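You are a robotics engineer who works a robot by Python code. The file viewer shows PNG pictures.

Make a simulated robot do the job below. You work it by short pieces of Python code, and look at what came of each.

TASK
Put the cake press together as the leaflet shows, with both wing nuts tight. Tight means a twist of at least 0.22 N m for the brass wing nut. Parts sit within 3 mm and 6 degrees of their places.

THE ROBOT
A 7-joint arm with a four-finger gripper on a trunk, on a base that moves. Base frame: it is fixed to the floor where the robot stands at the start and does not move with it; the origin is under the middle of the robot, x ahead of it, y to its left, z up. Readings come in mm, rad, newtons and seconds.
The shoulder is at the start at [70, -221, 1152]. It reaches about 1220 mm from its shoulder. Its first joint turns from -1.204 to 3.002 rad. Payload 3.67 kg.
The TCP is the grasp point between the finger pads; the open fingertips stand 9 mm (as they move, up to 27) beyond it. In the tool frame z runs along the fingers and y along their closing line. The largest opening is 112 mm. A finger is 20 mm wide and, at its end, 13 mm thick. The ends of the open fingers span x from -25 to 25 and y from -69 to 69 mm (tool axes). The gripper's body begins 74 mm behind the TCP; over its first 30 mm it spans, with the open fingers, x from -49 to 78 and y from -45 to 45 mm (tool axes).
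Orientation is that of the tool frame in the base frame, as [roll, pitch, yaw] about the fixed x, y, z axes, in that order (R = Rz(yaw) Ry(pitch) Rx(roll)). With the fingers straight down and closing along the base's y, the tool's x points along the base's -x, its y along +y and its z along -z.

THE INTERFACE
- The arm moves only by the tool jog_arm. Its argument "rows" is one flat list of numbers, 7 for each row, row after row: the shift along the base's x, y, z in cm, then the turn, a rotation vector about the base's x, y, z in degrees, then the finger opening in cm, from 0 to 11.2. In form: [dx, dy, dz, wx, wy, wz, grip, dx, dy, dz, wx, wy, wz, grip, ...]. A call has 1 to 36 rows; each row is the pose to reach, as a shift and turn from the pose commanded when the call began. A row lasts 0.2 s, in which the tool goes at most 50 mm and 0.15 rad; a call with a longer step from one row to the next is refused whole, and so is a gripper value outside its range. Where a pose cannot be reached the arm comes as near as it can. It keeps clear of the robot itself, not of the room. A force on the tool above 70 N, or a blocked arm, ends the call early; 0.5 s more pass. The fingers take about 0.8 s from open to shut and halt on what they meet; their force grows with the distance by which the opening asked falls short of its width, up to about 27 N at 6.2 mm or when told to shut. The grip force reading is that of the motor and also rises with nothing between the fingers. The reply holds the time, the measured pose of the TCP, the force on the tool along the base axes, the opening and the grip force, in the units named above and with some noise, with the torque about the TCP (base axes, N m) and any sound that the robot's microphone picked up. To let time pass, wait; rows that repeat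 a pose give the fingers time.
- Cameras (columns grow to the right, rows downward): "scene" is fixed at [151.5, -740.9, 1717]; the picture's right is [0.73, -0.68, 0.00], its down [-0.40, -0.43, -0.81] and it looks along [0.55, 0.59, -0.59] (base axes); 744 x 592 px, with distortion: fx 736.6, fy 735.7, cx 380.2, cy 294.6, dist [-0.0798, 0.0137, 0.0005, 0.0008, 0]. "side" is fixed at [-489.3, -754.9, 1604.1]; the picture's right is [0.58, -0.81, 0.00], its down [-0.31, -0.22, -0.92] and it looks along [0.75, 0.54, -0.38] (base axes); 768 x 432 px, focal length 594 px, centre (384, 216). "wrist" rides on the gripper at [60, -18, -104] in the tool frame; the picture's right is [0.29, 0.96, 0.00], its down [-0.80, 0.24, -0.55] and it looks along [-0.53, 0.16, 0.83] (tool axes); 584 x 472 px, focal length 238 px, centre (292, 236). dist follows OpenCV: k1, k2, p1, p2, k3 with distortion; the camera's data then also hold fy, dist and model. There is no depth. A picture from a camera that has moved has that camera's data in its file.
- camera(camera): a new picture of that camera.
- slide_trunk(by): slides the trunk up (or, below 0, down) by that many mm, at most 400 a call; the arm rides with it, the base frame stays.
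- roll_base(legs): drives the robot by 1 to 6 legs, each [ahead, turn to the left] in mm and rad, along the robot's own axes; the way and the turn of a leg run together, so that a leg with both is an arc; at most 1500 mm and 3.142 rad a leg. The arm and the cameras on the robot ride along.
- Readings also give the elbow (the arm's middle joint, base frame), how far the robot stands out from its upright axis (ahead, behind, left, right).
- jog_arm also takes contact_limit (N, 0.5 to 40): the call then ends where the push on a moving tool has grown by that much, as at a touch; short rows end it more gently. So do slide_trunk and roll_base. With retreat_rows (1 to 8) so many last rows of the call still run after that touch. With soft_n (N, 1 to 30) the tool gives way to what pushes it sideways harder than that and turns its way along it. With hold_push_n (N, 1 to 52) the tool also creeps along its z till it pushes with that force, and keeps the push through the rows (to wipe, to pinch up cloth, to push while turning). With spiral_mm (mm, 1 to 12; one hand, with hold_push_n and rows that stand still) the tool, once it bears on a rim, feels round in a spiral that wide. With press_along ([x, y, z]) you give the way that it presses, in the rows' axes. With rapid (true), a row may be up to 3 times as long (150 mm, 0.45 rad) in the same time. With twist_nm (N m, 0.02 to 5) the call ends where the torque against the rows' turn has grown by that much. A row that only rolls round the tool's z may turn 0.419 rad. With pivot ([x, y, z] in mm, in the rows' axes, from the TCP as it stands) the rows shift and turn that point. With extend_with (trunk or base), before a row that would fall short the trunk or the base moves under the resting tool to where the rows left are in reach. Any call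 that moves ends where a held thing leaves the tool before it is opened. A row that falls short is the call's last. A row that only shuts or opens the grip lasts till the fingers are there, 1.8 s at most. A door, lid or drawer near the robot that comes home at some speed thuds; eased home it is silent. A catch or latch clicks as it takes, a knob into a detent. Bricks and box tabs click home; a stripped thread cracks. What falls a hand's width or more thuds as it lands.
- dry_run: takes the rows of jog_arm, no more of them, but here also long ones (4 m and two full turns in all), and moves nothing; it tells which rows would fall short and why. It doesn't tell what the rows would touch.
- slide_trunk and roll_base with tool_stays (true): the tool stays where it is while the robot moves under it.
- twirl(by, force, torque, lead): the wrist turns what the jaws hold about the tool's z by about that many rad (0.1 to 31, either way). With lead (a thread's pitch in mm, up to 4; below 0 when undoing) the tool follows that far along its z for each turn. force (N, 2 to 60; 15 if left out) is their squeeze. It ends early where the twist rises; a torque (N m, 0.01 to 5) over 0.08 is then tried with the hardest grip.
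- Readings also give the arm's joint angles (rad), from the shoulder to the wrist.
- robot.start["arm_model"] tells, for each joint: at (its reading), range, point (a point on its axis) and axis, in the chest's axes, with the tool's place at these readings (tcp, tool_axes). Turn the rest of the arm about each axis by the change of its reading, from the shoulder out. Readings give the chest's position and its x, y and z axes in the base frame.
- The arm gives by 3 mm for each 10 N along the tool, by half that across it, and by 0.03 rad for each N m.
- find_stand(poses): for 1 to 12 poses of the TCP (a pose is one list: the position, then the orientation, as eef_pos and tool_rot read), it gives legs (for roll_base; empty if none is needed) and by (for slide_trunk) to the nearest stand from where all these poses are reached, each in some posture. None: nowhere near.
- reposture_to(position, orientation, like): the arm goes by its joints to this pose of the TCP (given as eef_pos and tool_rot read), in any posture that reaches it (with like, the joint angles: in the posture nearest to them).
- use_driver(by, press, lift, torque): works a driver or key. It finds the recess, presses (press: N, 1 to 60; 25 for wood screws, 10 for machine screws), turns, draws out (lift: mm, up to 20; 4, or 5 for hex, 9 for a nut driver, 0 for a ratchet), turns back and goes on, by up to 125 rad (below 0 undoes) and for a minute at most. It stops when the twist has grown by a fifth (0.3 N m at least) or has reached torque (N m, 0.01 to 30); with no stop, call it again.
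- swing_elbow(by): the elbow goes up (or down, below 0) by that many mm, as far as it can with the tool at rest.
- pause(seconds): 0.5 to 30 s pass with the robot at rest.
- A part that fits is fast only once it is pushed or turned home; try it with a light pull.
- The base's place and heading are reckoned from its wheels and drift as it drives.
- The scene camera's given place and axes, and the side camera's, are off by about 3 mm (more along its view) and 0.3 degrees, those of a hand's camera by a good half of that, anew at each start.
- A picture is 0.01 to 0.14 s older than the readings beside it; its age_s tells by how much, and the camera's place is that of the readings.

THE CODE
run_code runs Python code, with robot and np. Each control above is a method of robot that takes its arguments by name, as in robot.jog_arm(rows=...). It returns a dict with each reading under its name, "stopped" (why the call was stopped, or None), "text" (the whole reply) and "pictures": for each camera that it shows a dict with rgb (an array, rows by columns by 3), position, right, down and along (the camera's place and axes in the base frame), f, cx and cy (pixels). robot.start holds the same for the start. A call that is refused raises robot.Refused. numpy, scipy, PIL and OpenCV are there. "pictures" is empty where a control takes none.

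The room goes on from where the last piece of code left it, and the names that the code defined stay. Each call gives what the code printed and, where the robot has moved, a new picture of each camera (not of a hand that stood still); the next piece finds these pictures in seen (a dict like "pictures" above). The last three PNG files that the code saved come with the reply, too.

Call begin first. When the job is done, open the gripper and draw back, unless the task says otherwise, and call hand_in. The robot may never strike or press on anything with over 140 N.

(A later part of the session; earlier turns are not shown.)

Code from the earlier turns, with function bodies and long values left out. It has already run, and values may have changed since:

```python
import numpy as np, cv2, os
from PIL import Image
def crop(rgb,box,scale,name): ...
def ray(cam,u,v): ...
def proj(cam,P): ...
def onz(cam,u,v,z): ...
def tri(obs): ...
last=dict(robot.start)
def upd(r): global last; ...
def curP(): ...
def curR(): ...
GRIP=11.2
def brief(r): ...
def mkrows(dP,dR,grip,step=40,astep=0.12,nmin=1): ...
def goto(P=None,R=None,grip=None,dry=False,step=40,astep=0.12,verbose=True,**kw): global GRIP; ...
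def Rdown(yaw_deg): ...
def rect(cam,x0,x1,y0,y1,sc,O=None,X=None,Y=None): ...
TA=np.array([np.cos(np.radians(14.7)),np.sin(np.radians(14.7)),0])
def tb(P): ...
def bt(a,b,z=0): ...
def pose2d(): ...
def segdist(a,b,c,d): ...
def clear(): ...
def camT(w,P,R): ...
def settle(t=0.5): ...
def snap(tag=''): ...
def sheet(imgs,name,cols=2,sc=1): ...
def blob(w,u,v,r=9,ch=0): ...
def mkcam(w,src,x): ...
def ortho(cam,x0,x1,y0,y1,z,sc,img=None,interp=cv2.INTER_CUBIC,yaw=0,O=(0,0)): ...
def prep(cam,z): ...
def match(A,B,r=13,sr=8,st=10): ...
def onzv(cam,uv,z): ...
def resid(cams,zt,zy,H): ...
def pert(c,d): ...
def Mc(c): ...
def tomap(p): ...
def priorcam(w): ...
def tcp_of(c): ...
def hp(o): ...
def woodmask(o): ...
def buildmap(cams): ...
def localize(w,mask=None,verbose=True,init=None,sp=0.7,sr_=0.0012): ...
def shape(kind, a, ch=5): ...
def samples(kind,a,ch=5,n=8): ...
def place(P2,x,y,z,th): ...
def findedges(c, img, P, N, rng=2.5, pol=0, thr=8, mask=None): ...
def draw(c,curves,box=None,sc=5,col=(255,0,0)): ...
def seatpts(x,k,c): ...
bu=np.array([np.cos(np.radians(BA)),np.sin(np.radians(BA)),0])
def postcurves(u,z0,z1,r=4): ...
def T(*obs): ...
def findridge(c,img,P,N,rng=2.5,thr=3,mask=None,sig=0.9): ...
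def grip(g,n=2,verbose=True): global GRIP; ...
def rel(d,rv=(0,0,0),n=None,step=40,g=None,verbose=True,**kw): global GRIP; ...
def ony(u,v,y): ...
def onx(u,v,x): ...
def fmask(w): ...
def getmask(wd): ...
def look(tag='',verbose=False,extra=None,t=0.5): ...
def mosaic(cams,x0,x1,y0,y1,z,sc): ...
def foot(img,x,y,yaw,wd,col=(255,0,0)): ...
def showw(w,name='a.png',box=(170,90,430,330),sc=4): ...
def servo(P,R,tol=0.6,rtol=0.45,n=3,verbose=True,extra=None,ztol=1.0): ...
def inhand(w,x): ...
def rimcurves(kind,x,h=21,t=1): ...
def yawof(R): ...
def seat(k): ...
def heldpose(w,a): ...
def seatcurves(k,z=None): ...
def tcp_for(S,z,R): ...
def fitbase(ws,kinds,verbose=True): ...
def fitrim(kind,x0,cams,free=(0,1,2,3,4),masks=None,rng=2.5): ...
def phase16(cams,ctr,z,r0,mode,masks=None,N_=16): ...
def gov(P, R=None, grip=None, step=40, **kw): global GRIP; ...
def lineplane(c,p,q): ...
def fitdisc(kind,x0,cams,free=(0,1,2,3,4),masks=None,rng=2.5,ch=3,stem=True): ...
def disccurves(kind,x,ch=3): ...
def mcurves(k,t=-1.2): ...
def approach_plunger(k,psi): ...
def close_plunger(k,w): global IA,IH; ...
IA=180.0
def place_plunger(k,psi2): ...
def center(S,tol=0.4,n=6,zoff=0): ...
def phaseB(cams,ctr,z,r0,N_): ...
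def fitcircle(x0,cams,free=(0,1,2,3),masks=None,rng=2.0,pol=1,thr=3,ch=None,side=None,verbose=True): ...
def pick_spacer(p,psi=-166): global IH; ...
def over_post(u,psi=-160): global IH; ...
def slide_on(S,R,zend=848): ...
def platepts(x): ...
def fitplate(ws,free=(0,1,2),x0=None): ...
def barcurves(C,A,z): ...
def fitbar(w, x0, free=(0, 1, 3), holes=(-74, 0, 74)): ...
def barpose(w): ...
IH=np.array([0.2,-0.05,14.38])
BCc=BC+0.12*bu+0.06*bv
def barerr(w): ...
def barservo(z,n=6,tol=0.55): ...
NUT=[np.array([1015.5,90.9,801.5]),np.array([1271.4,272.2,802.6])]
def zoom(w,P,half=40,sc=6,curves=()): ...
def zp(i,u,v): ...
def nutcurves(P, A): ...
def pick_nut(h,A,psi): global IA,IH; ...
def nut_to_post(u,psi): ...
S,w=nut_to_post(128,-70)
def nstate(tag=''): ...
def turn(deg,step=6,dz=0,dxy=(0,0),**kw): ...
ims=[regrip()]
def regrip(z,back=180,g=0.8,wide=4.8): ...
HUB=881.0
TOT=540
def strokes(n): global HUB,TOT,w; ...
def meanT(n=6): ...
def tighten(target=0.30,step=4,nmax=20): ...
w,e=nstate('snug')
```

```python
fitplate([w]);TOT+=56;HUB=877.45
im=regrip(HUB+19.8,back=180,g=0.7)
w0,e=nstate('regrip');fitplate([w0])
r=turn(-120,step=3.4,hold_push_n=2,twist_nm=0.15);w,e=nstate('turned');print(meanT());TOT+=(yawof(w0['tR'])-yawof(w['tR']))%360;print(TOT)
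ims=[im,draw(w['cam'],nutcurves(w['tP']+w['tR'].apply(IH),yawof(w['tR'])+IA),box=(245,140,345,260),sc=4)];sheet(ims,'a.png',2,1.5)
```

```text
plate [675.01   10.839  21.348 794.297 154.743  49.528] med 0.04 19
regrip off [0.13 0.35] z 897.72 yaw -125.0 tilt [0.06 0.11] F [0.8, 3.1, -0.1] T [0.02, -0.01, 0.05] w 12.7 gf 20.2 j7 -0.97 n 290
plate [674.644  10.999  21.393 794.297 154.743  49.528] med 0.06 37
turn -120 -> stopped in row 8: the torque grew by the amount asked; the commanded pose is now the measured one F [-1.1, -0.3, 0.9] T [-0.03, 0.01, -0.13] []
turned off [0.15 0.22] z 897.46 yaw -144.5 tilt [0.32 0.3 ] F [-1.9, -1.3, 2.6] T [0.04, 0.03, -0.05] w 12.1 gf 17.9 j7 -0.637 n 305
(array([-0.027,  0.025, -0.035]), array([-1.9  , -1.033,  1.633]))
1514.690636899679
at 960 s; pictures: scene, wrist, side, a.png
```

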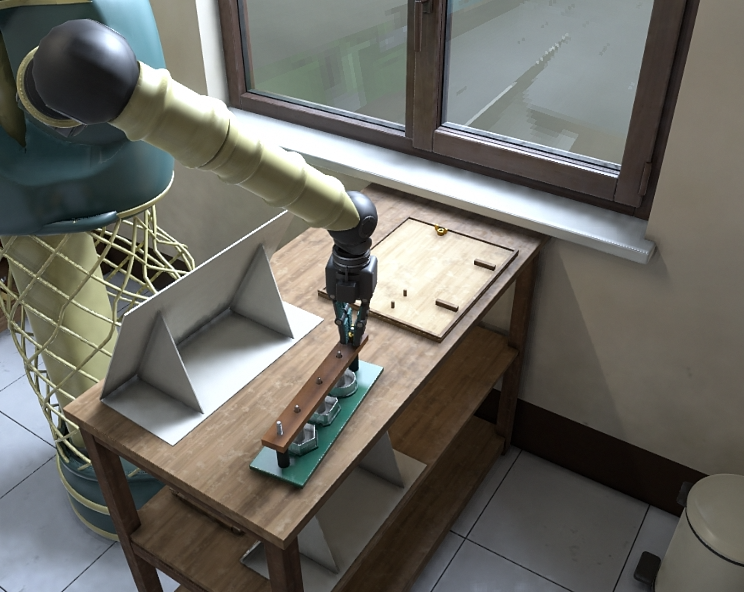

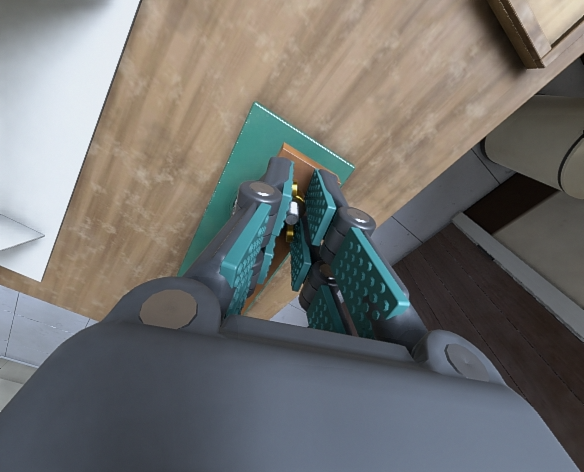

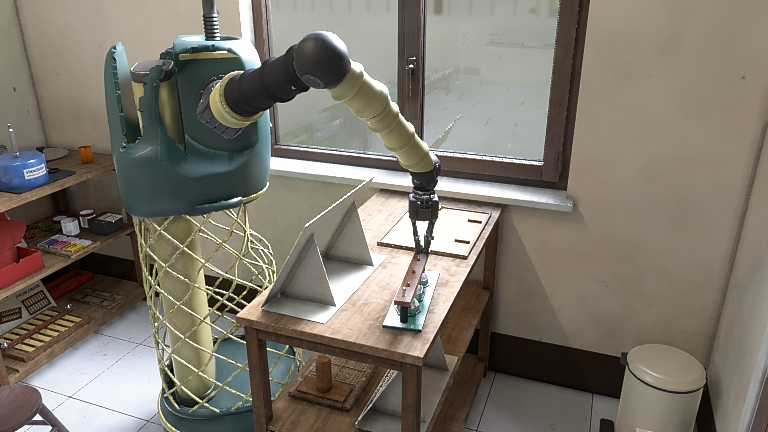

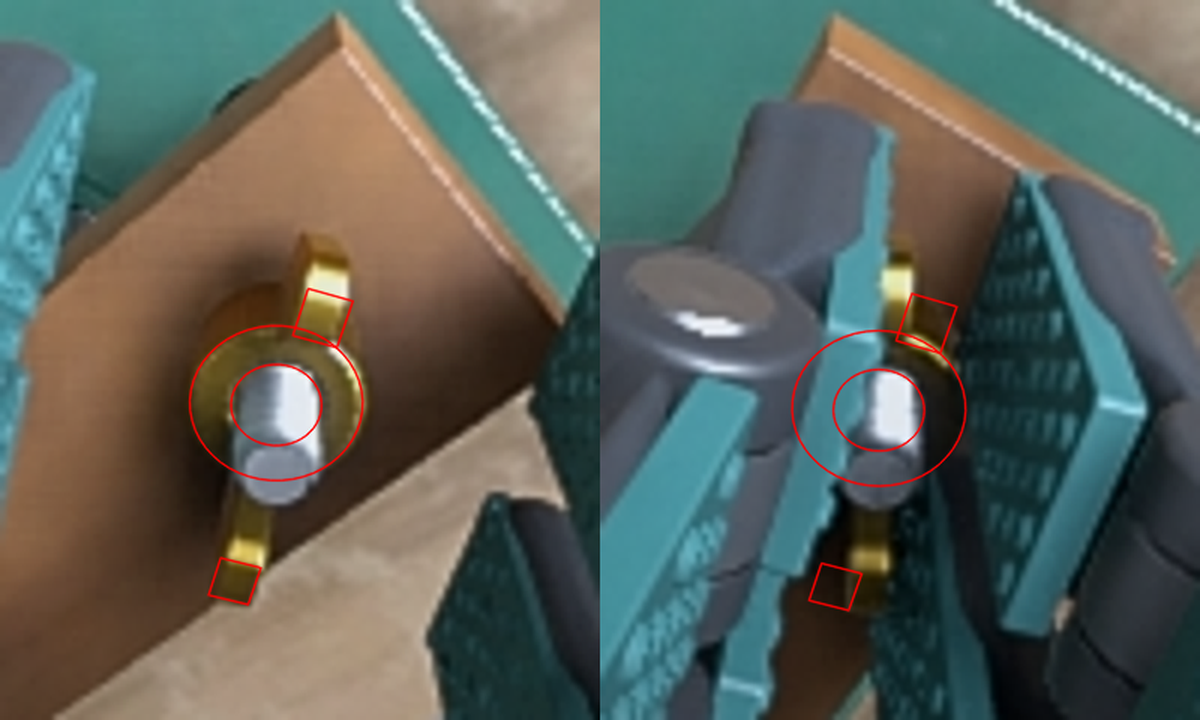

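```python
def wingangle(w,zw=887.0):
    c=w['cam'];return ortho(c,-25,25,-25,25,zw,8,O=S[:2])
ims=[wingangle(w)]
grip(0.4,2)
log=tighten(0.29,2,14)
w,e=nstate('tight');print(meanT(8));fitplate([w])
ims.append(wingangle(w));sheet(ims,'a.png',2,1.5)
```

```text
t 960.5 pos [795.1, 56.9, 895.8] rot [-3.134, 0.003, 0.621] F [-1.8, -0.9, 0.9] T [-0.01, 0.01, -0.03] w 12.1 gf 17.8 stop None
yaw -146.1 T [-0.026 -0.004  0.092] F [-1.3 -0.8  1.7] w 12.1 gf 18.1 j7 -0.611 []
yaw -148.2 T [-0.05  -0.002  0.102] F [-2.  -1.   1.5] w 12.1 gf 17.2 j7 -0.574 []
yaw -150.0 T [ 0.008 -0.002  0.108] F [2.1 2.2 1.2] w 12.6 gf 18.7 j7 -0.541 []
yaw -152.0 T [-0.036 -0.014  0.086] F [1.2 2.4 1. ] w 11.9 gf 17.9 j7 -0.51 []
yaw -154.2 T [-0.018 -0.032  0.072] F [1.  2.8 1. ] w 12.4 gf 18.4 j7 -0.471 []
yaw -156.1 T [-0.026 -0.014  0.096] F [1.4 2.2 1.3] w 12.4 gf 17.7 j7 -0.445 []
yaw -158.1 T [-0.072 -0.024  0.11 ] F [ 1.5  2.9 -0.1] w 12.4 gf 18.0 j7 -0.41 []
yaw -159.9 T [-0.062  0.03   0.106] F [-1.3  0.  -0.2] w 12.4 gf 17.9 j7 -0.374 []
yaw -162.1 T [0.002 0.032 0.096] F [-1.5 -1.1  1.8] w 12.4 gf 18.0 j7 -0.337 []
yaw -164.1 T [-0.042 -0.02   0.122] F [1.1 2.2 1.3] w 12.4 gf 18.1 j7 -0.304 []
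yaw -166.3 T [-0.034  0.008  0.1  ] F [-2.7 -0.4  1.6] w 12.4 gf 17.8 j7 -0.264 []
yaw -167.9 T [-0.004  0.03   0.12 ] F [1.  2.1 1.3] w 12.4 gf 18.0 j7 -0.236 []
yaw -170.3 T [-0.032  0.01   0.13 ] F [-0.  -1.9  0.1] w 12.4 gf 18.1 j7 -0.197 []
yaw -172.4 T [-0.03   0.026  0.106] F [-2.4 -0.4 -0.1] w 12.4 gf 18.2 j7 -0.159 []
tight off [0.21 0.1 ] z 897.34 yaw -172.3 tilt [ 0.35 -0.13] F [-2.6, 0.0, -0.2] T [-0.04, 0.01, 0.1] w 12.4 gf 18.1 j7 -0.159 n 210
(array([-0.06 ,  0.023,  0.103]), array([-2.125, -0.275, -0.312]))
plate [675.091  10.81   21.459 794.297 154.743  49.528] med 0.01 11
at 1009 s; pictures: scene, wrist, side, a.png
```

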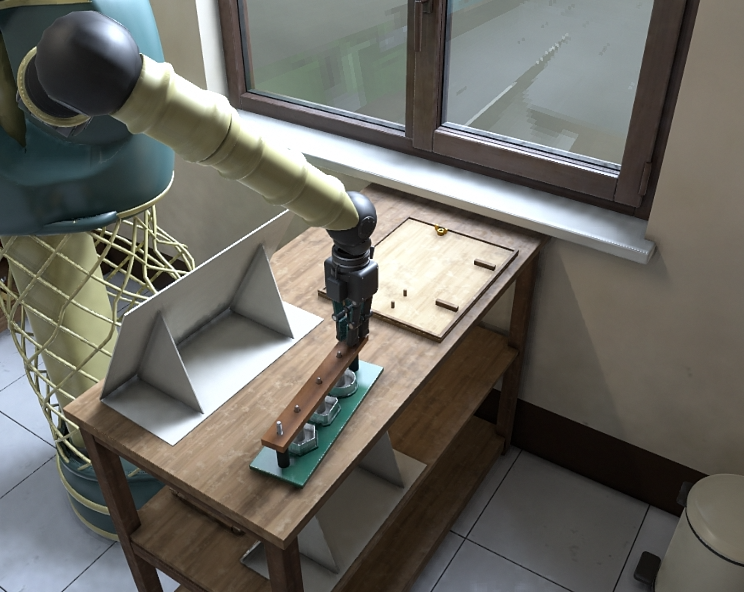

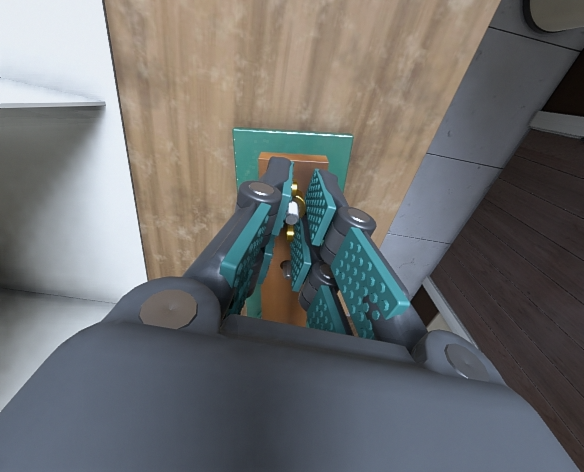

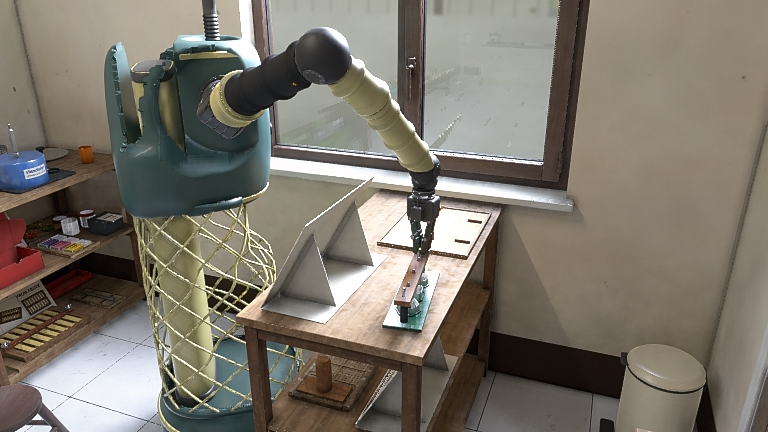

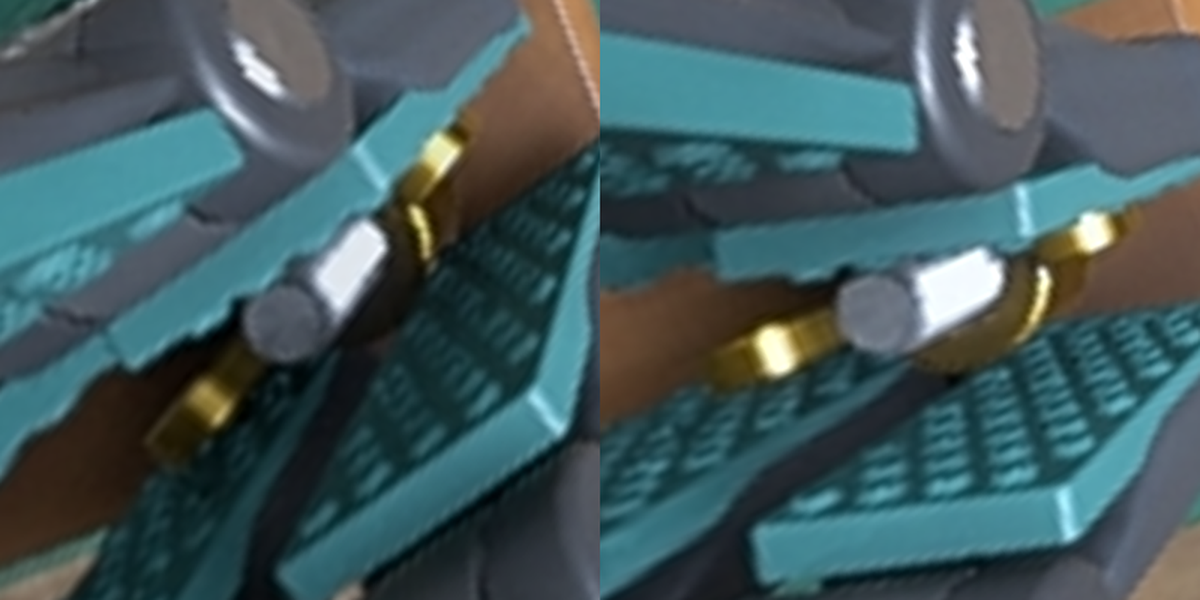

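```python
log=tighten(0.28,6,22)
w,e=nstate('tight');print(meanT(8));fitplate([w])
ims=[wingangle(w)];sheet(ims,'a.png',1,1.5)
```

```text
yaw -178.2 T [-0.04   0.012  0.104] F [1.1 2.2 0.9] w 12.5 gf 18.3 j7 -0.056 []
yaw 175.8 T [-0.044  0.012  0.124] F [-1.5 -0.5  1.7] w 12.5 gf 18.3 j7 0.049 []
yaw 169.9 T [-0.06   0.008  0.142] F [ 0.1 -2.5  1.3] w 12.4 gf 18.2 j7 0.152 []
yaw 163.7 T [0.004 0.002 0.15 ] F [1.2 2.7 0.4] w 12.4 gf 18.4 j7 0.255 []
yaw 158.1 T [0.006 0.006 0.14 ] F [0.6 3.1 0.2] w 12.4 gf 17.5 j7 0.353 []
yaw 151.8 T [-0.038  0.01   0.18 ] F [-2.4  0.   0. ] w 12.5 gf 18.2 j7 0.459 []
yaw 145.9 T [-0.084  0.054  0.202] F [ 0.5 -3.   1.6] w 13.2 gf 17.9 j7 0.567 []
yaw 139.8 T [-0.052  0.002  0.186] F [ 0.  -2.7  0.1] w 13.2 gf 18.1 j7 0.674 []
yaw 133.8 T [-0.042  0.03   0.234] F [-4.1  0.8  0.1] w 12.3 gf 18.7 j7 0.77 []
yaw 128.8 T [-0.068  0.07   0.712] F [-1.5 -0.9 -0.1] w 14.1 gf 21.4 j7 0.86 []
tight off [ 0.45 -0.14] z 897.33 yaw 128.8 tilt [ 0.09 -0.11] F [-1.0, -1.0, 0.5] T [-0.06, 0.06, 0.72] w 14.1 gf 21.4 j7 0.86 n 237
(array([-0.056,  0.046,  0.691]), array([-1.325, -0.613, -0.113]))
plate [674.893  10.944  21.028 794.297 154.743  49.528] med 0.01 8
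at 1047 s; pictures: scene, wrist, side, a.png
```

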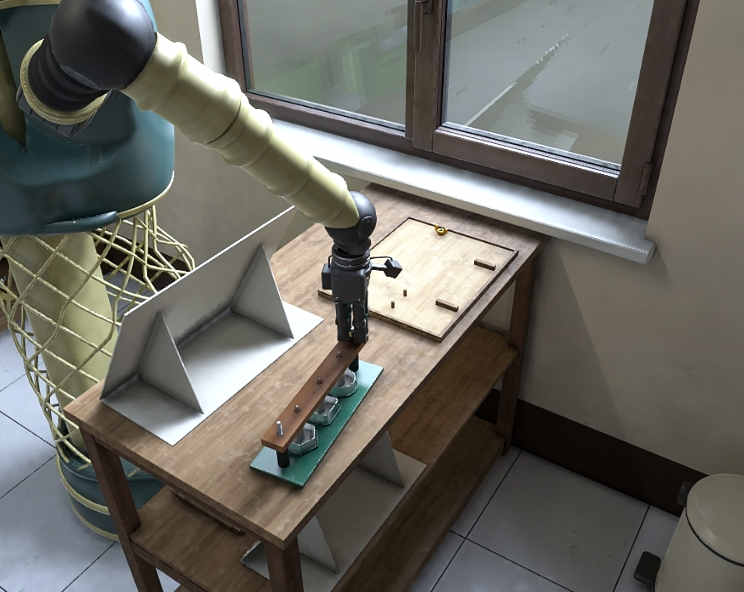

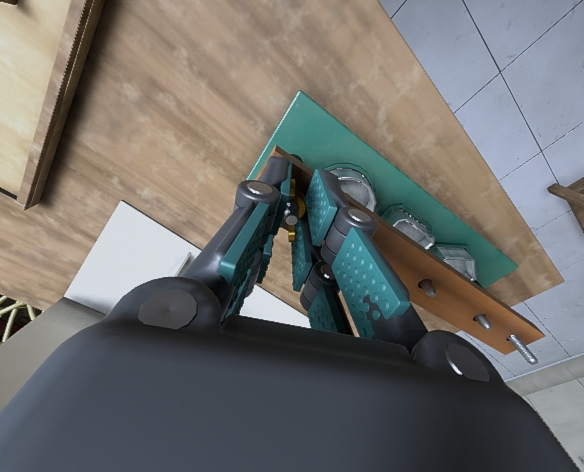

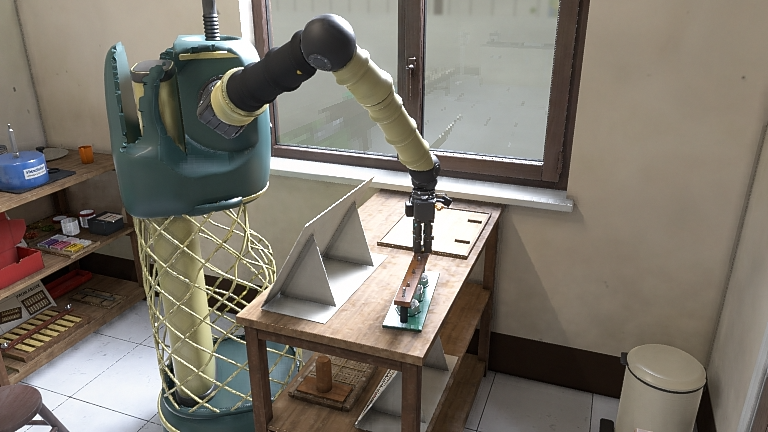

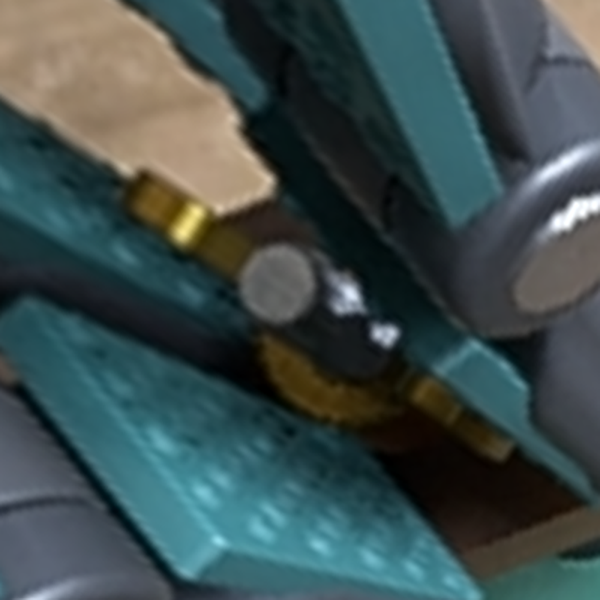

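```python
r=grip(2.4,2);print(r['text'])
r=grip(4.8,2)
r=rel([0,0,45],step=10,g=4.8)
r=rel([0,0,10],g=8)
w=look();fitplate([w])
ims=[zoom(w,np.array([S[0],S[1],880]),45,6)[0]]
gov([S[0]-20,S[1]-8,950],Rdown(-160),step=15)
w2=look();fitplate([w,w2])
ims.append(zoom(w2,np.array([S[0],S[1],880]),45,6)[0]);sheet(ims,'a.png')
print(fitcircle([S[0],S[1],877.5,8.4],[w['cam'],w2['cam']],free=(2,),masks=[w['mask'],w2['mask']],pol=0,rng=2))
```

```text
t 1047.5 pos [795.7, 57.1, 896.3] rot [-3.136, -0.001, -0.913] F [0.5, 0.0, 0.4] T [0.02, -0.01, 0.01] w 23.8 gf 0.1 stop None
time_s: 1047.5
eef_pos: [795.7, 57.1, 896.3]
tool_rot: [-3.136, -0.001, -0.913]
ft_force: [0.5, 0.0, 0.4]
mean force: [-0.42, -0.15, -0.34]
torque: [0.02, -0.01, 0.01]
grip_width: 23.8
gripper_force: 0.1
joint angles: [2.456, 0.944, 0.063, 2.072, 1.747, 0.737, 0.871]
elbow: [469.1, 104.9, 1469.6]
joints allow a turn about the tool's z of: [2.967, -3.84]
trunk travel left (down, up): [-703.0, 137.0]
robot x, y, heading: [661.2, 781.4, -0.71]
stands out: [661.0, 280.0, 300.0, 740.0]
chest position: [663.9, 780.4, 1254.3]
chest axes: [[0.7583, -0.652, -0.0001], [0.652, 0.7583, 0.0009], [-0.0005, -0.0007, 1.0]]
t 1048.2 pos [796.0, 59.2, 895.5] rot [-3.134, -0.001, -0.913] F [0.0, -0.2, -0.7] T [0.0, -0.02, -0.03] w 47.2 gf 0.1 stop None
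t 1049.7 pos [796.4, 58.3, 941.4] rot [-3.134, -0.001, -0.914] F [0.3, 0.2, -0.5] T [0.03, 0.0, 0.0] w 47.2 gf 0.1 stop None
t 1050.4 pos [796.3, 58.6, 950.4] rot [-3.134, 0.001, -0.914] F [-0.2, 0.6, -0.6] T [0.03, -0.01, 0.03] w 79.5 gf 0.0 stop None
plate [674.612  13.434  20.657 794.297 154.743  49.528] med 0.1 12
t 1054.1 pos [773.7, 49.1, 950.2] rot [3.139, 0.0, 0.345] F [-1.1, -0.8, -0.3] T [-0.01, -0.01, 0.01] w 79.5 gf 0.0 stop None
plate [675.132  11.117  21.335 794.297 154.743  49.528] med 0.06 73
circle [794.229  57.68  876.258   8.4  ] med 0.325 40
[794.229  57.68  876.258   8.4  ]
at 1055 s; pictures: scene, wrist, side, a.png
```

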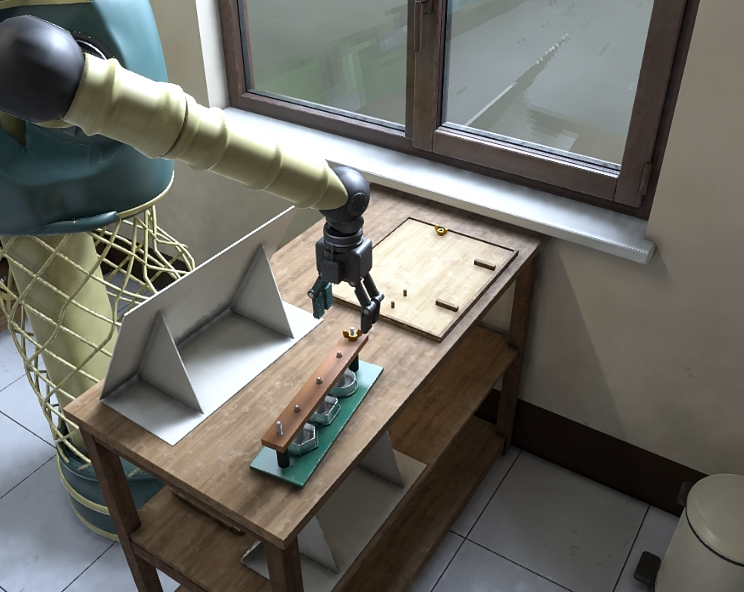

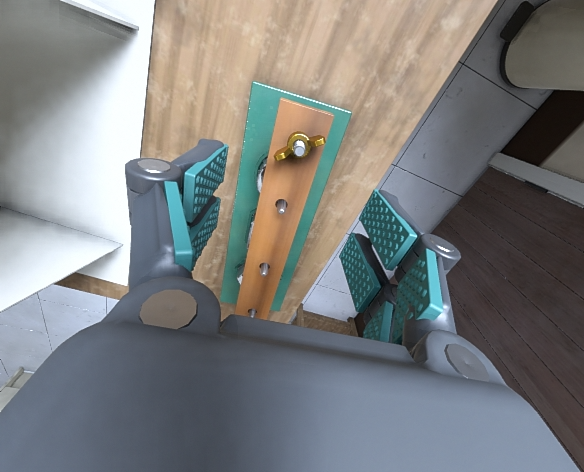

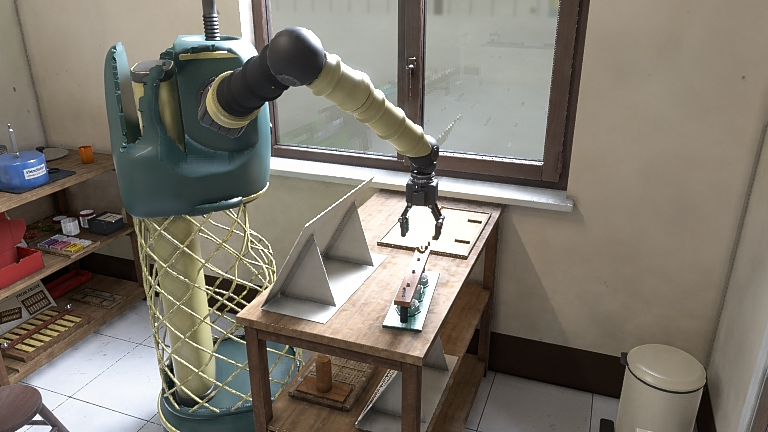

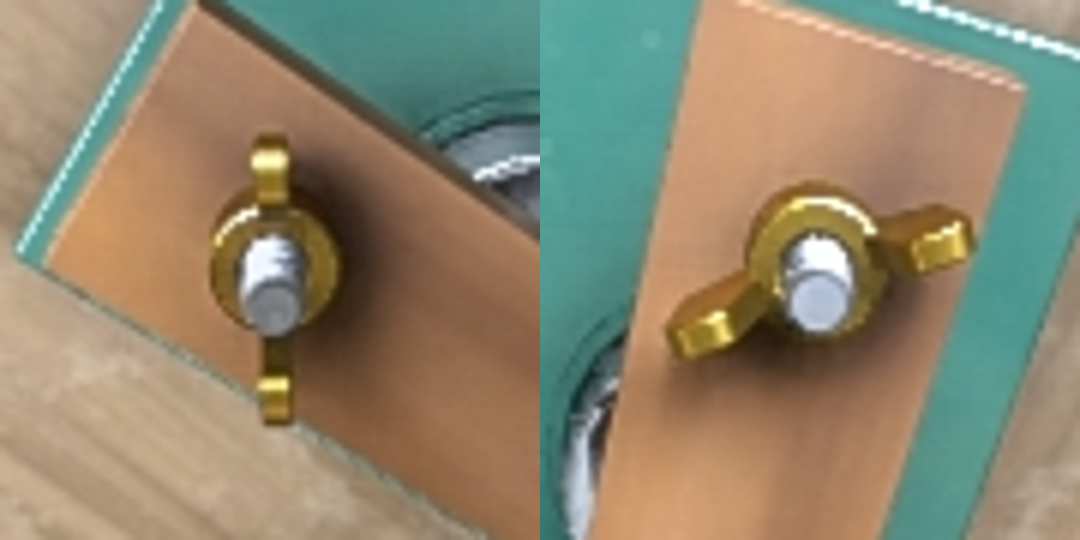

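```python
KNOWN=('time_s','eef_pos','tool_rot','ft_force','mean force','torque','grip_width','gripper_force','joint angles','elbow','joints allow','trunk travel','robot x','stands out','chest','stopped in row')
def upd(r):
    global last
    if 'eef_pos' in r: last=r
    for l in r['text'].split('\n'):
        if l and not l.startswith(KNOWN): print('  !!',l)
    return r
S1post=S.copy()
r=goto([950,110,960],Rdown(-130),grip=8);clear()
r=goto([NUT[1][0],NUT[1][1],940],Rdown(-90));clear()
for i in range(3): settle(30)
nv=[]
for (dx,dy,z,yaw) in [(0,0,880,-85),(0,-45,865,-85),(0,0,865,-150)]:
    gov([NUT[1][0]+dx,NUT[1][1]+dy,z],Rdown(yaw),step=15,verbose=False);nv.append(look())
cams=[w['cam'] for w in nv];ms=[w['mask'] for w in nv]
h=fitcircle([*NUT[1][:2],802.9,4.4],cams,free=(0,1,2),masks=ms,pol=1,ch=0,thr=8)
N2=np.array([h[0],h[1],802.9])
sheet([zoom(w,N2+[0,0,3],40,6,nutcurves(N2,95.5))[0] for w in nv],'a.png',3)
```

```text
t 1056.1 pos [947.3, 106.5, 958.7] rot [-3.136, 0.003, 0.877] F [0.5, 0.9, 0.1] T [0.0, 0.0, 0.03] w 79.5 gf 0.1 stop None
clear fore 227 upper 344 elbow [ 570.5   95.3 1472.9] joints [2.281, 0.796, 0.447, 2.007, 1.843, 0.897, -0.75]
t 1059.3 pos [1273.4, 277.4, 942.1] rot [3.137, 0.0, 1.569] F [-0.7, 0.5, -0.6] T [0.01, -0.02, 0.0] w 79.5 gf 0.0 stop None
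clear fore 326 upper 317 elbow [ 870.3  170.8 1411.1] joints [1.929, 0.255, 0.857, 1.562, 1.99, 0.991, -1.223]
circle [1270.89   272.446  803.378    4.4  ] med 0.181 72
at 1158 s; pictures: scene, wrist, side, a.png
```

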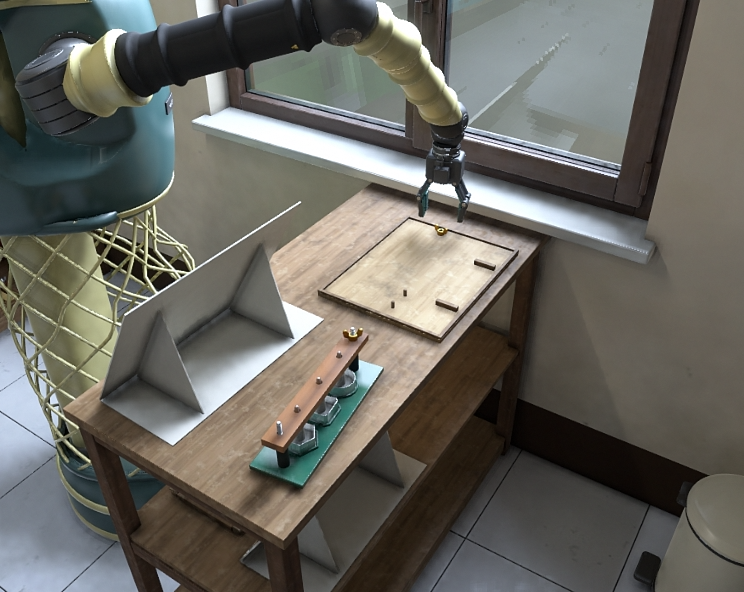

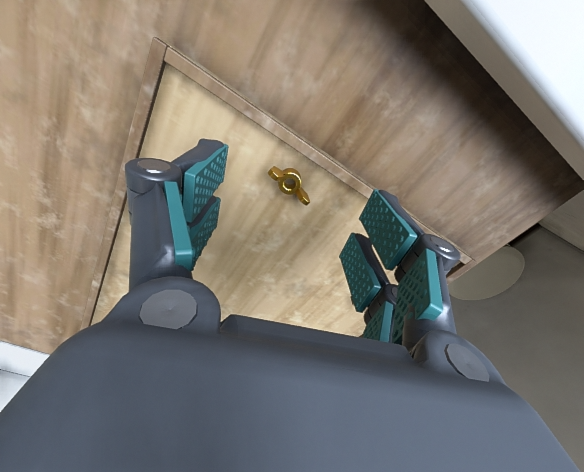

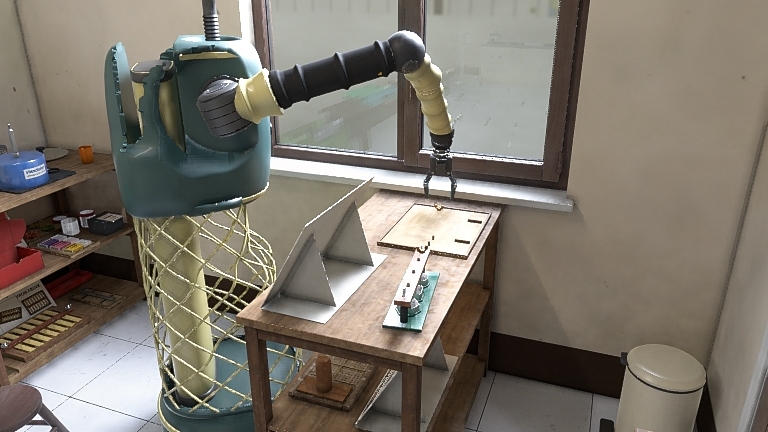

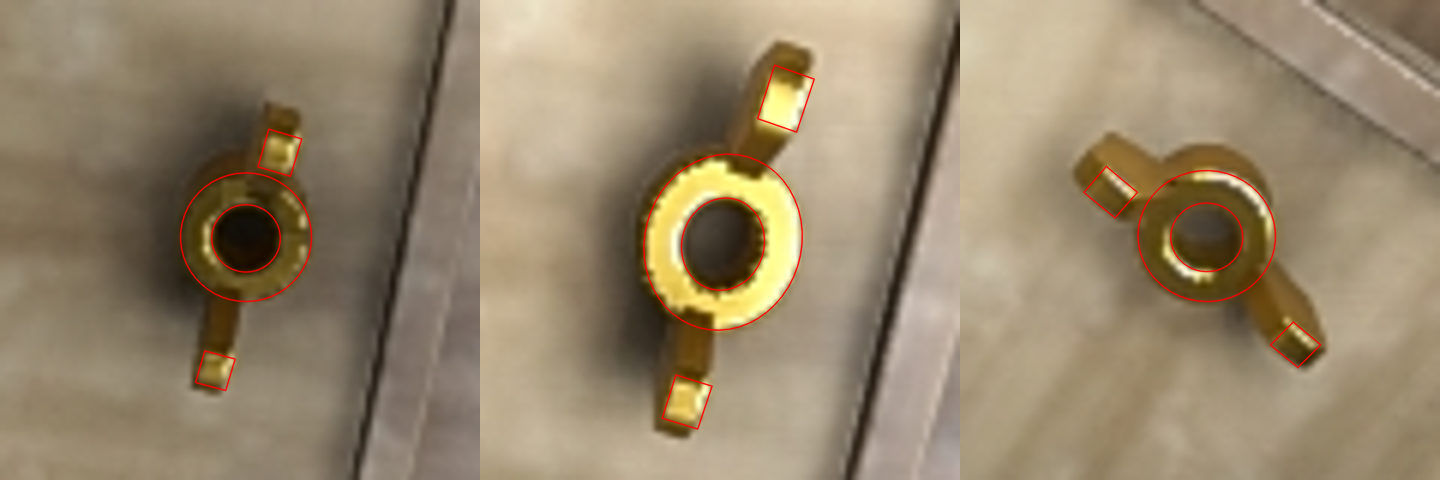

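```python
R=Rdown(95.5-180)
gov([N2[0],N2[1],852],R,grip=2.4,step=15)
w=servo([N2[0],N2[1],846],R,n=1,tol=0.8)
gov([N2[0],N2[1],832],step=4,contact_limit=4);assert last['stopped'] is None
w=servo([N2[0],N2[1],831.5],R,n=3,tol=0.7,ztol=0.7)
ims=[draw(w['cam'],nutcurves(N2,95.5),box=(245,140,345,260),sc=5)]
grip(1.0,2,False);grip(0.0,3)
w=look();zg=w['tP'][2];print(w['tP'])
ims.append(draw(w['cam'],nutcurves(N2,95.5),box=(245,140,345,260),sc=5))
assert 2<last['grip_width']<6
rel([0,0,6],n=2,contact_limit=5)
rel(list(-45*TA),step=10)
w=look()
rel([0,0,zg-w['tP'][2]-1.5],n=8,contact_limit=3)
w=look();print(w['tP'],zg);Pn=w['tP'].copy()
grip(1.0,2,False);grip(3.0,2)
rel([0,0,18],n=3)
w=look()
h=fitcircle([Pn[0],Pn[1],802.9,4.4],[w['cam']],free=(0,1),masks=[w['mask']],pol=1,ch=0,thr=8,rng=3)
N2=np.array([h[0],h[1],802.9])
ims.append(draw(w['cam'],nutcurves(N2,95.5),box=(245,140,345,260),sc=5));sheet(ims,'a.png',3)
```

```text
t 1160.6 pos [1272.2, 273.5, 852.0] rot [3.138, 0.007, 1.667] F [0.4, 0.1, 0.2] T [0.0, 0.02, -0.03] w 24.2 gf 0.1 stop None
  err [-0.48 -1.1  -5.89] [0.31 0.16 0.02] n 103
  err [0.53 0.51 0.41] [0.3  0.15 0.06] n 91
t 1163.8 pos [1272.5, 272.2, 831.2] rot [3.139, 0.007, 1.666] F [0.4, -0.2, 0.7] T [-0.03, 0.02, 0.0] w 24.2 gf 0.2 stop None
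  err [-0.89  0.39 -0.85] [0.28 0.14 0.11] n 63
  err [ 0.43 -0.07 -0.15] [0.3  0.16 0.1 ] n 68
t 1167.0 pos [1271.9, 273.9, 829.7] rot [3.139, 0.007, 1.666] F [0.9, 0.2, 0.0] T [0.02, -0.03, 0.01] w 4.1 gf 24.6 stop None
[1270.472  272.839  831.435]
t 1168.3 pos [1271.6, 273.3, 836.3] rot [3.138, 0.007, 1.666] F [1.3, 0.4, -0.9] T [-0.01, 0.0, -0.01] w 4.1 gf 23.8 stop None
t 1169.6 pos [1225.0, 261.2, 835.8] rot [3.138, 0.007, 1.666] F [0.4, -1.0, 0.1] T [0.01, 0.02, 0.02] w 4.1 gf 24.5 stop None
t 1172.4 pos [1227.5, 261.6, 830.0] rot [3.138, 0.007, 1.666] F [0.2, -0.7, 0.6] T [0.0, 0.01, -0.02] w 4.1 gf 24.6 stop stopped in row 8: the force on the tool changed by as much as was asked; the commanded pose now lies on the row's line, as far along as the tool got
[1226.913  261.632  831.022] 831.4345707574504
t 1174.3 pos [1228.2, 261.4, 830.0] rot [3.138, 0.005, 1.666] F [0.5, -0.6, -0.9] T [-0.01, 0.05, -0.02] w 30.0 gf 0.0 stop None
t 1175.4 pos [1227.2, 262.4, 849.5] rot [3.138, 0.005, 1.666] F [-0.5, 0.1, -0.6] T [0.01, -0.03, -0.04] w 30.0 gf 0.0 stop None
circle [1227.27   261.362  802.9      4.4  ] med 0.063 24
at 1176 s; pictures: scene, wrist, side, a.png
```

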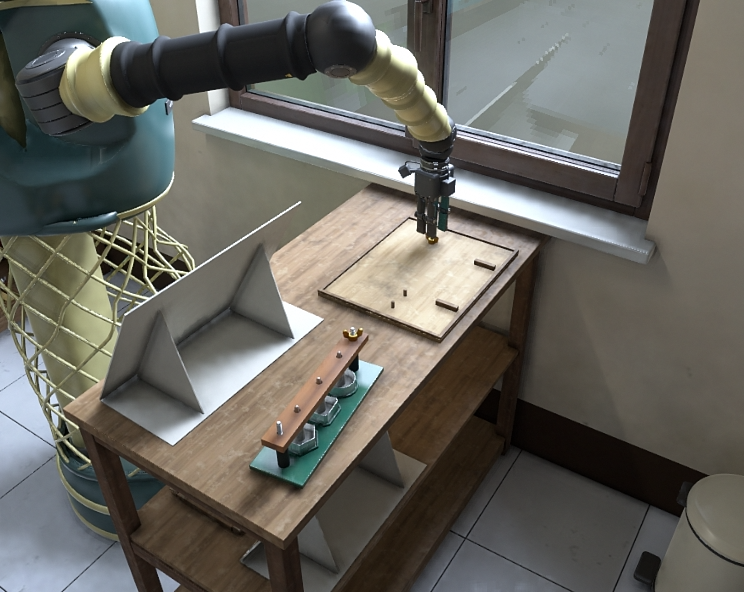

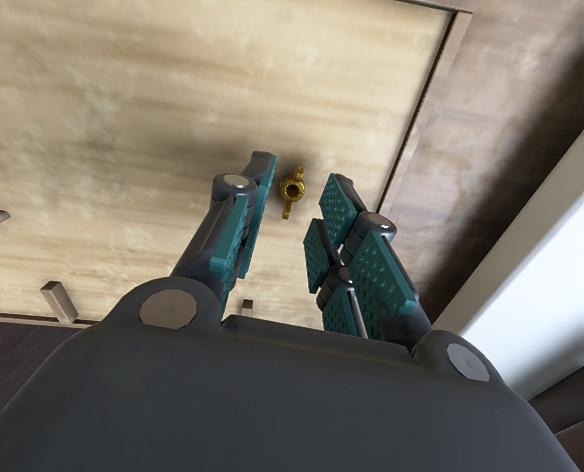

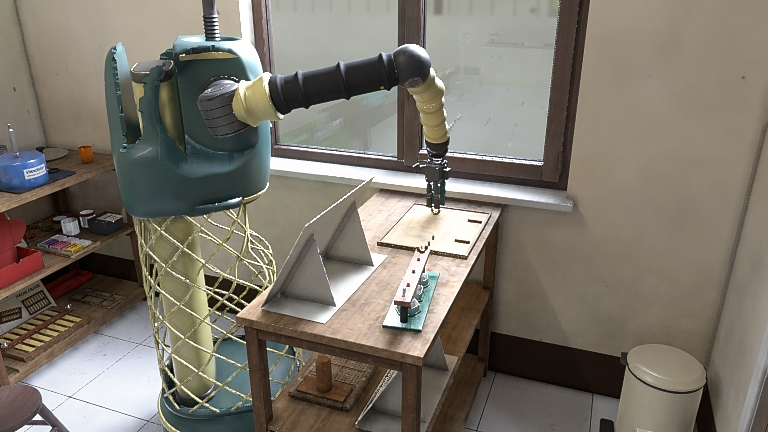

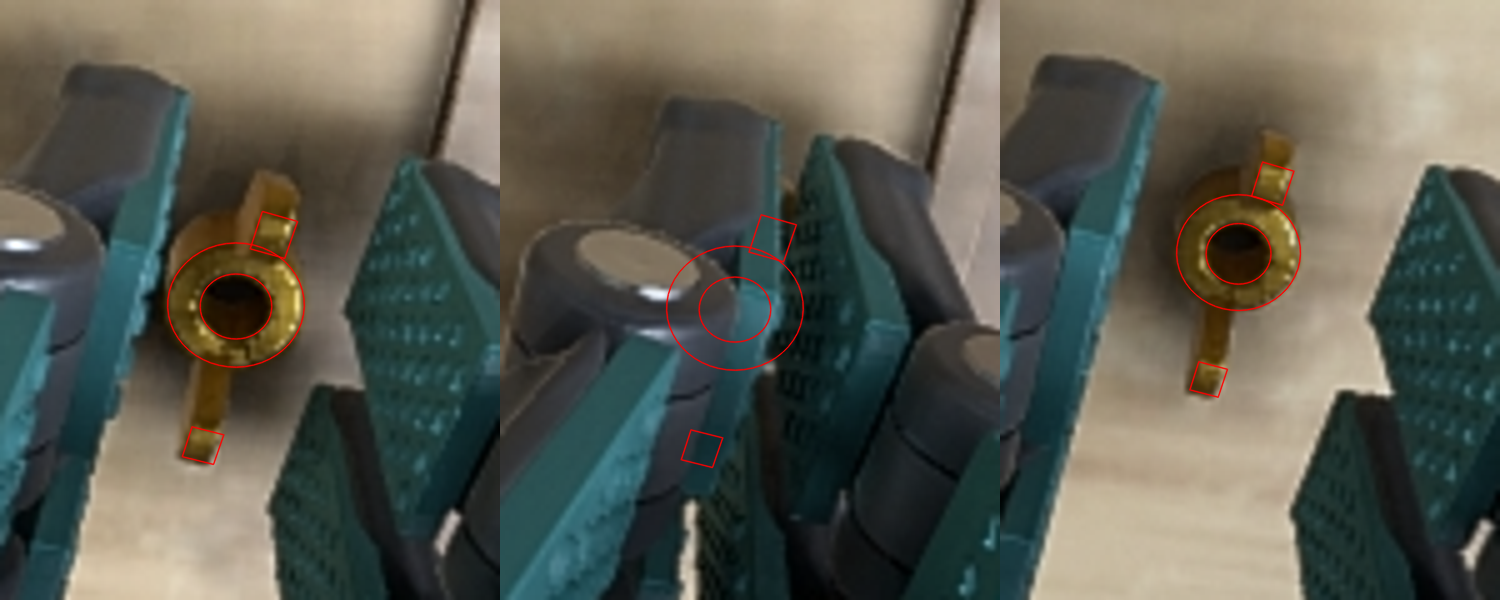

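```python
w=pick_nut(N2,95.5,-84.5)
assert 11.5<last['grip_width']<14
grip(0.8,1,False)
r=rel([0,0,18],n=4,contact_limit=5);assert r['stopped'] is None
r=rel([0,0,125])
S=BCc-128*bu;R=Rdown(-110)
r=goto([950,100,965],R,step=30);clear()
r=goto([S[0],S[1],965],R,step=30);clear()
gov([S[0],S[1],950],R,step=8)
gov([S[0],S[1],928],R,step=5)
w=servo(tcp_for(S,924,R),R,n=5,tol=0.45,rtol=0.5);clear()
Image.fromarray(draw(w['cam'],nutcurves(w['tP']+w['tR'].apply(IH),yawof(w['tR'])+IA),box=(245,130,345,260),sc=6)).save('b.png')
```

```text
t 1177.0 pos [1227.4, 260.9, 848.4] rot [3.139, 0.003, 1.664] F [-1.5, 0.3, -0.5] T [-0.02, -0.03, -0.02] w 30.0 gf 0.1 stop None
  err [-0.79  0.35 -3.24] [0.19 0.14 0.07] n 95
  err [0.63 0.77 0.15] [0.19 0.11 0.09] n 92
  err [-0.73 -0.48  0.31] [0.19 0.13 0.08] n 93
t 1181.4 pos [1228.2, 261.7, 821.7] rot [3.138, 0.004, 1.665] F [-0.4, 0.9, 0.0] T [0.05, 0.05, -0.04] w 30.0 gf 0.1 stop None
  err [-0.24 -0.43 -1.3 ] [0.16 0.15 0.1 ] n 61
  err [-0.13  0.18 -0.63] [0.2  0.15 0.09] n 60
t 1185.8 pos [1227.9, 261.5, 822.0] rot [3.136, 0.002, 1.665] F [-0.2, 0.8, -0.1] T [0.02, 0.02, -0.04] w 12.7 gf 20.4 stop None
[ 0.    -0.1   19.592] 180.10440294296146 [1226.83   261.726  822.492]
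t 1187.7 pos [1227.7, 261.8, 838.1] rot [3.136, 0.002, 1.665] F [-0.4, 0.2, -0.6] T [-0.01, 0.02, 0.02] w 12.7 gf 16.3 stop None
t 1188.9 pos [1224.7, 259.5, 968.5] rot [3.136, 0.002, 1.665] F [0.1, -0.1, 0.4] T [0.02, 0.04, 0.0] w 12.7 gf 16.4 stop None
t 1192.2 pos [950.2, 105.3, 962.1] rot [-3.136, -0.003, 1.224] F [0.0, 0.9, -0.3] T [0.01, 0.0, -0.01] w 12.7 gf 15.8 stop None
clear fore 232 upper 336 elbow [ 554.5   89.1 1454.7] joints [2.251, 0.843, 0.515, 1.998, 1.819, 0.958, -1.098]
t 1196.6 pos [557.0, -40.0, 965.3] rot [-3.138, 0.002, 1.223] F [0.0, -0.8, -0.1] T [0.0, 0.02, -0.02] w 12.7 gf 15.9 stop None
clear fore 266 upper 401 elbow [ 373.3  199.6 1558.4] joints [2.955, 0.866, -0.653, 1.979, 2.187, 0.639, -2.028]
t 1198.3 pos [556.5, -35.0, 947.3] rot [3.135, -0.004, 1.216] F [0.3, 0.1, 0.0] T [0.01, -0.01, 0.0] w 12.7 gf 16.2 stop None
t 1200.1 pos [556.6, -34.6, 927.8] rot [3.139, 0.004, 1.217] F [-0.6, -0.9, 0.2] T [-0.01, -0.01, -0.01] w 12.7 gf 16.3 stop None
  err [-1.13 -0.14 -4.59] [0.21 0.02 0.16] n 65
  err [ 0.42 -0.66  0.33] [ 0.19 -0.09  0.17] n 62
  err [0.15 0.35 1.04] [ 0.29 -0.04  0.16] n 62
  err [-0.05  0.44 -0.18] [0.22 0.   0.16] n 61
clear fore 242 upper 396 elbow [ 410.2  176.7 1554.5] joints [2.815, 0.85, -0.639, 1.976, 2.243, 0.506, -2.059]
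at 1204 s; pictures: scene, wrist, side, a.png, b.png
```

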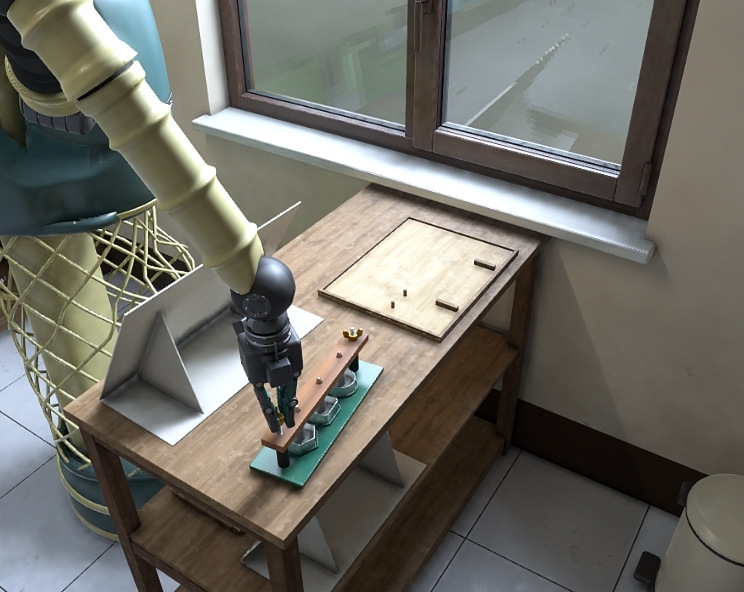

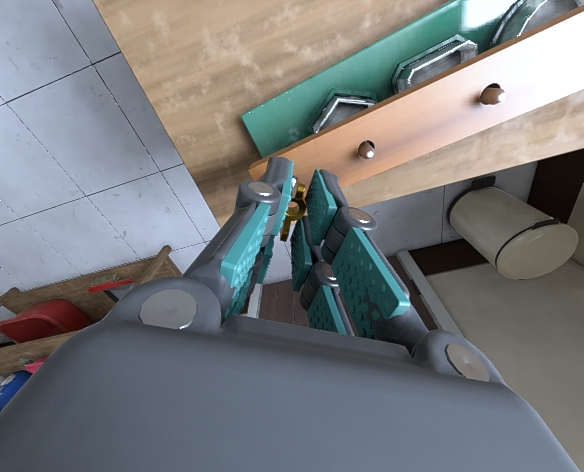

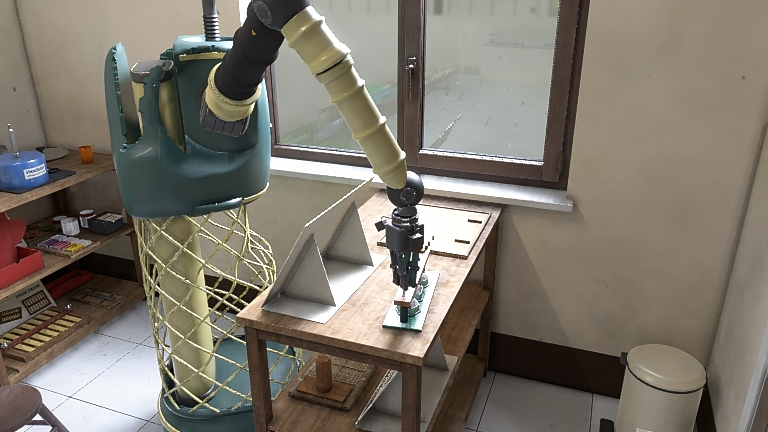

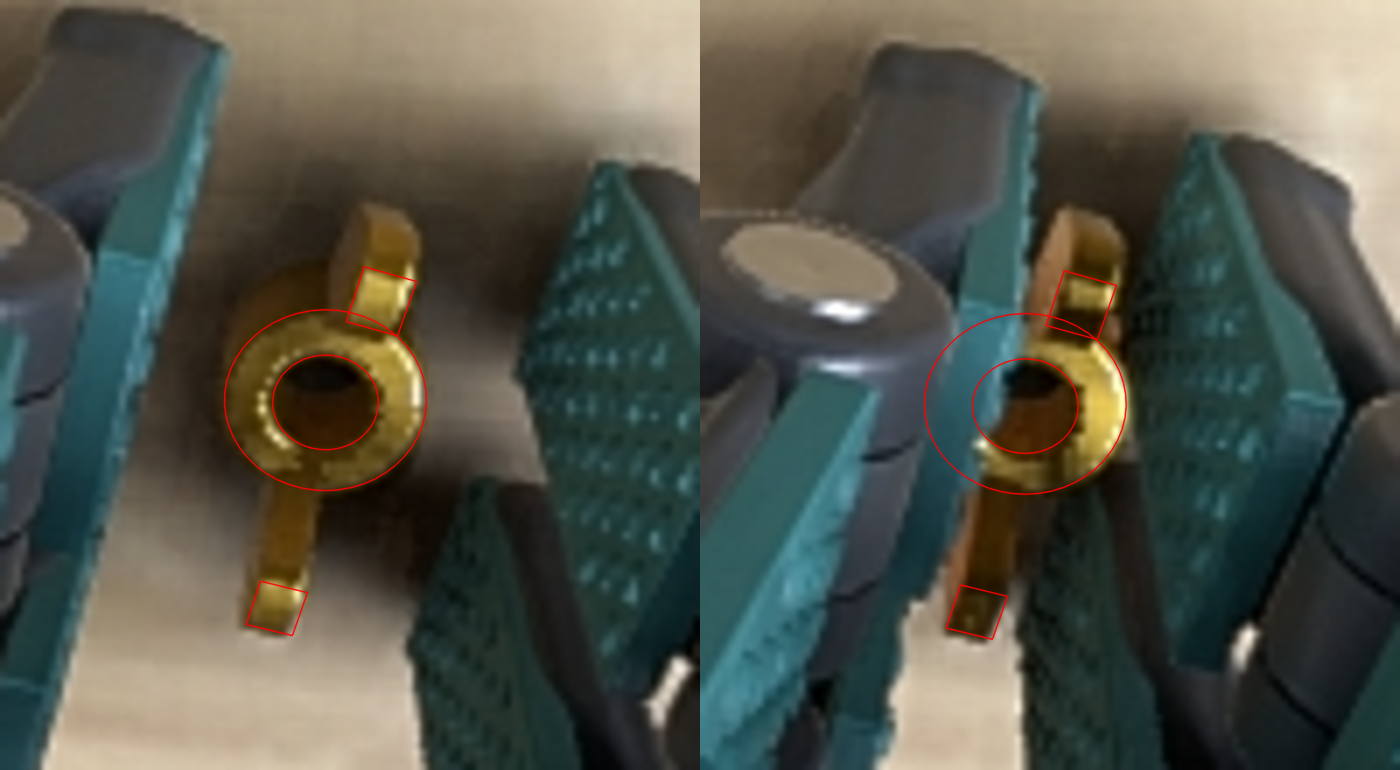

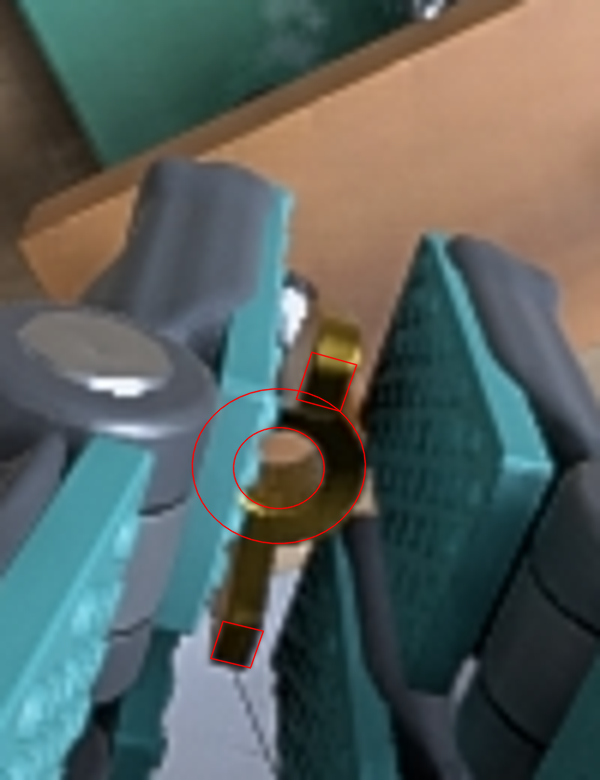

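```python
print(S, IH, IA, GRIP)
w,e=nstate('n2')
print(e)
```

```text
[555.803 -35.536   0.   ] [ 0.    -0.1   19.592] 180.10440294296146 0.8
n2 off [ 0.04 -0.51] z 924.17 yaw -110.2 tilt [-0.22 -0.01] F [0.4, -0.5, 0.4] T [-0.03, -0.02, 0.01] w 12.7 gf 16.5 j7 -2.059 n 62
[ 0.039 -0.506]
at 1204 s; pictures: scene, wrist, side
```

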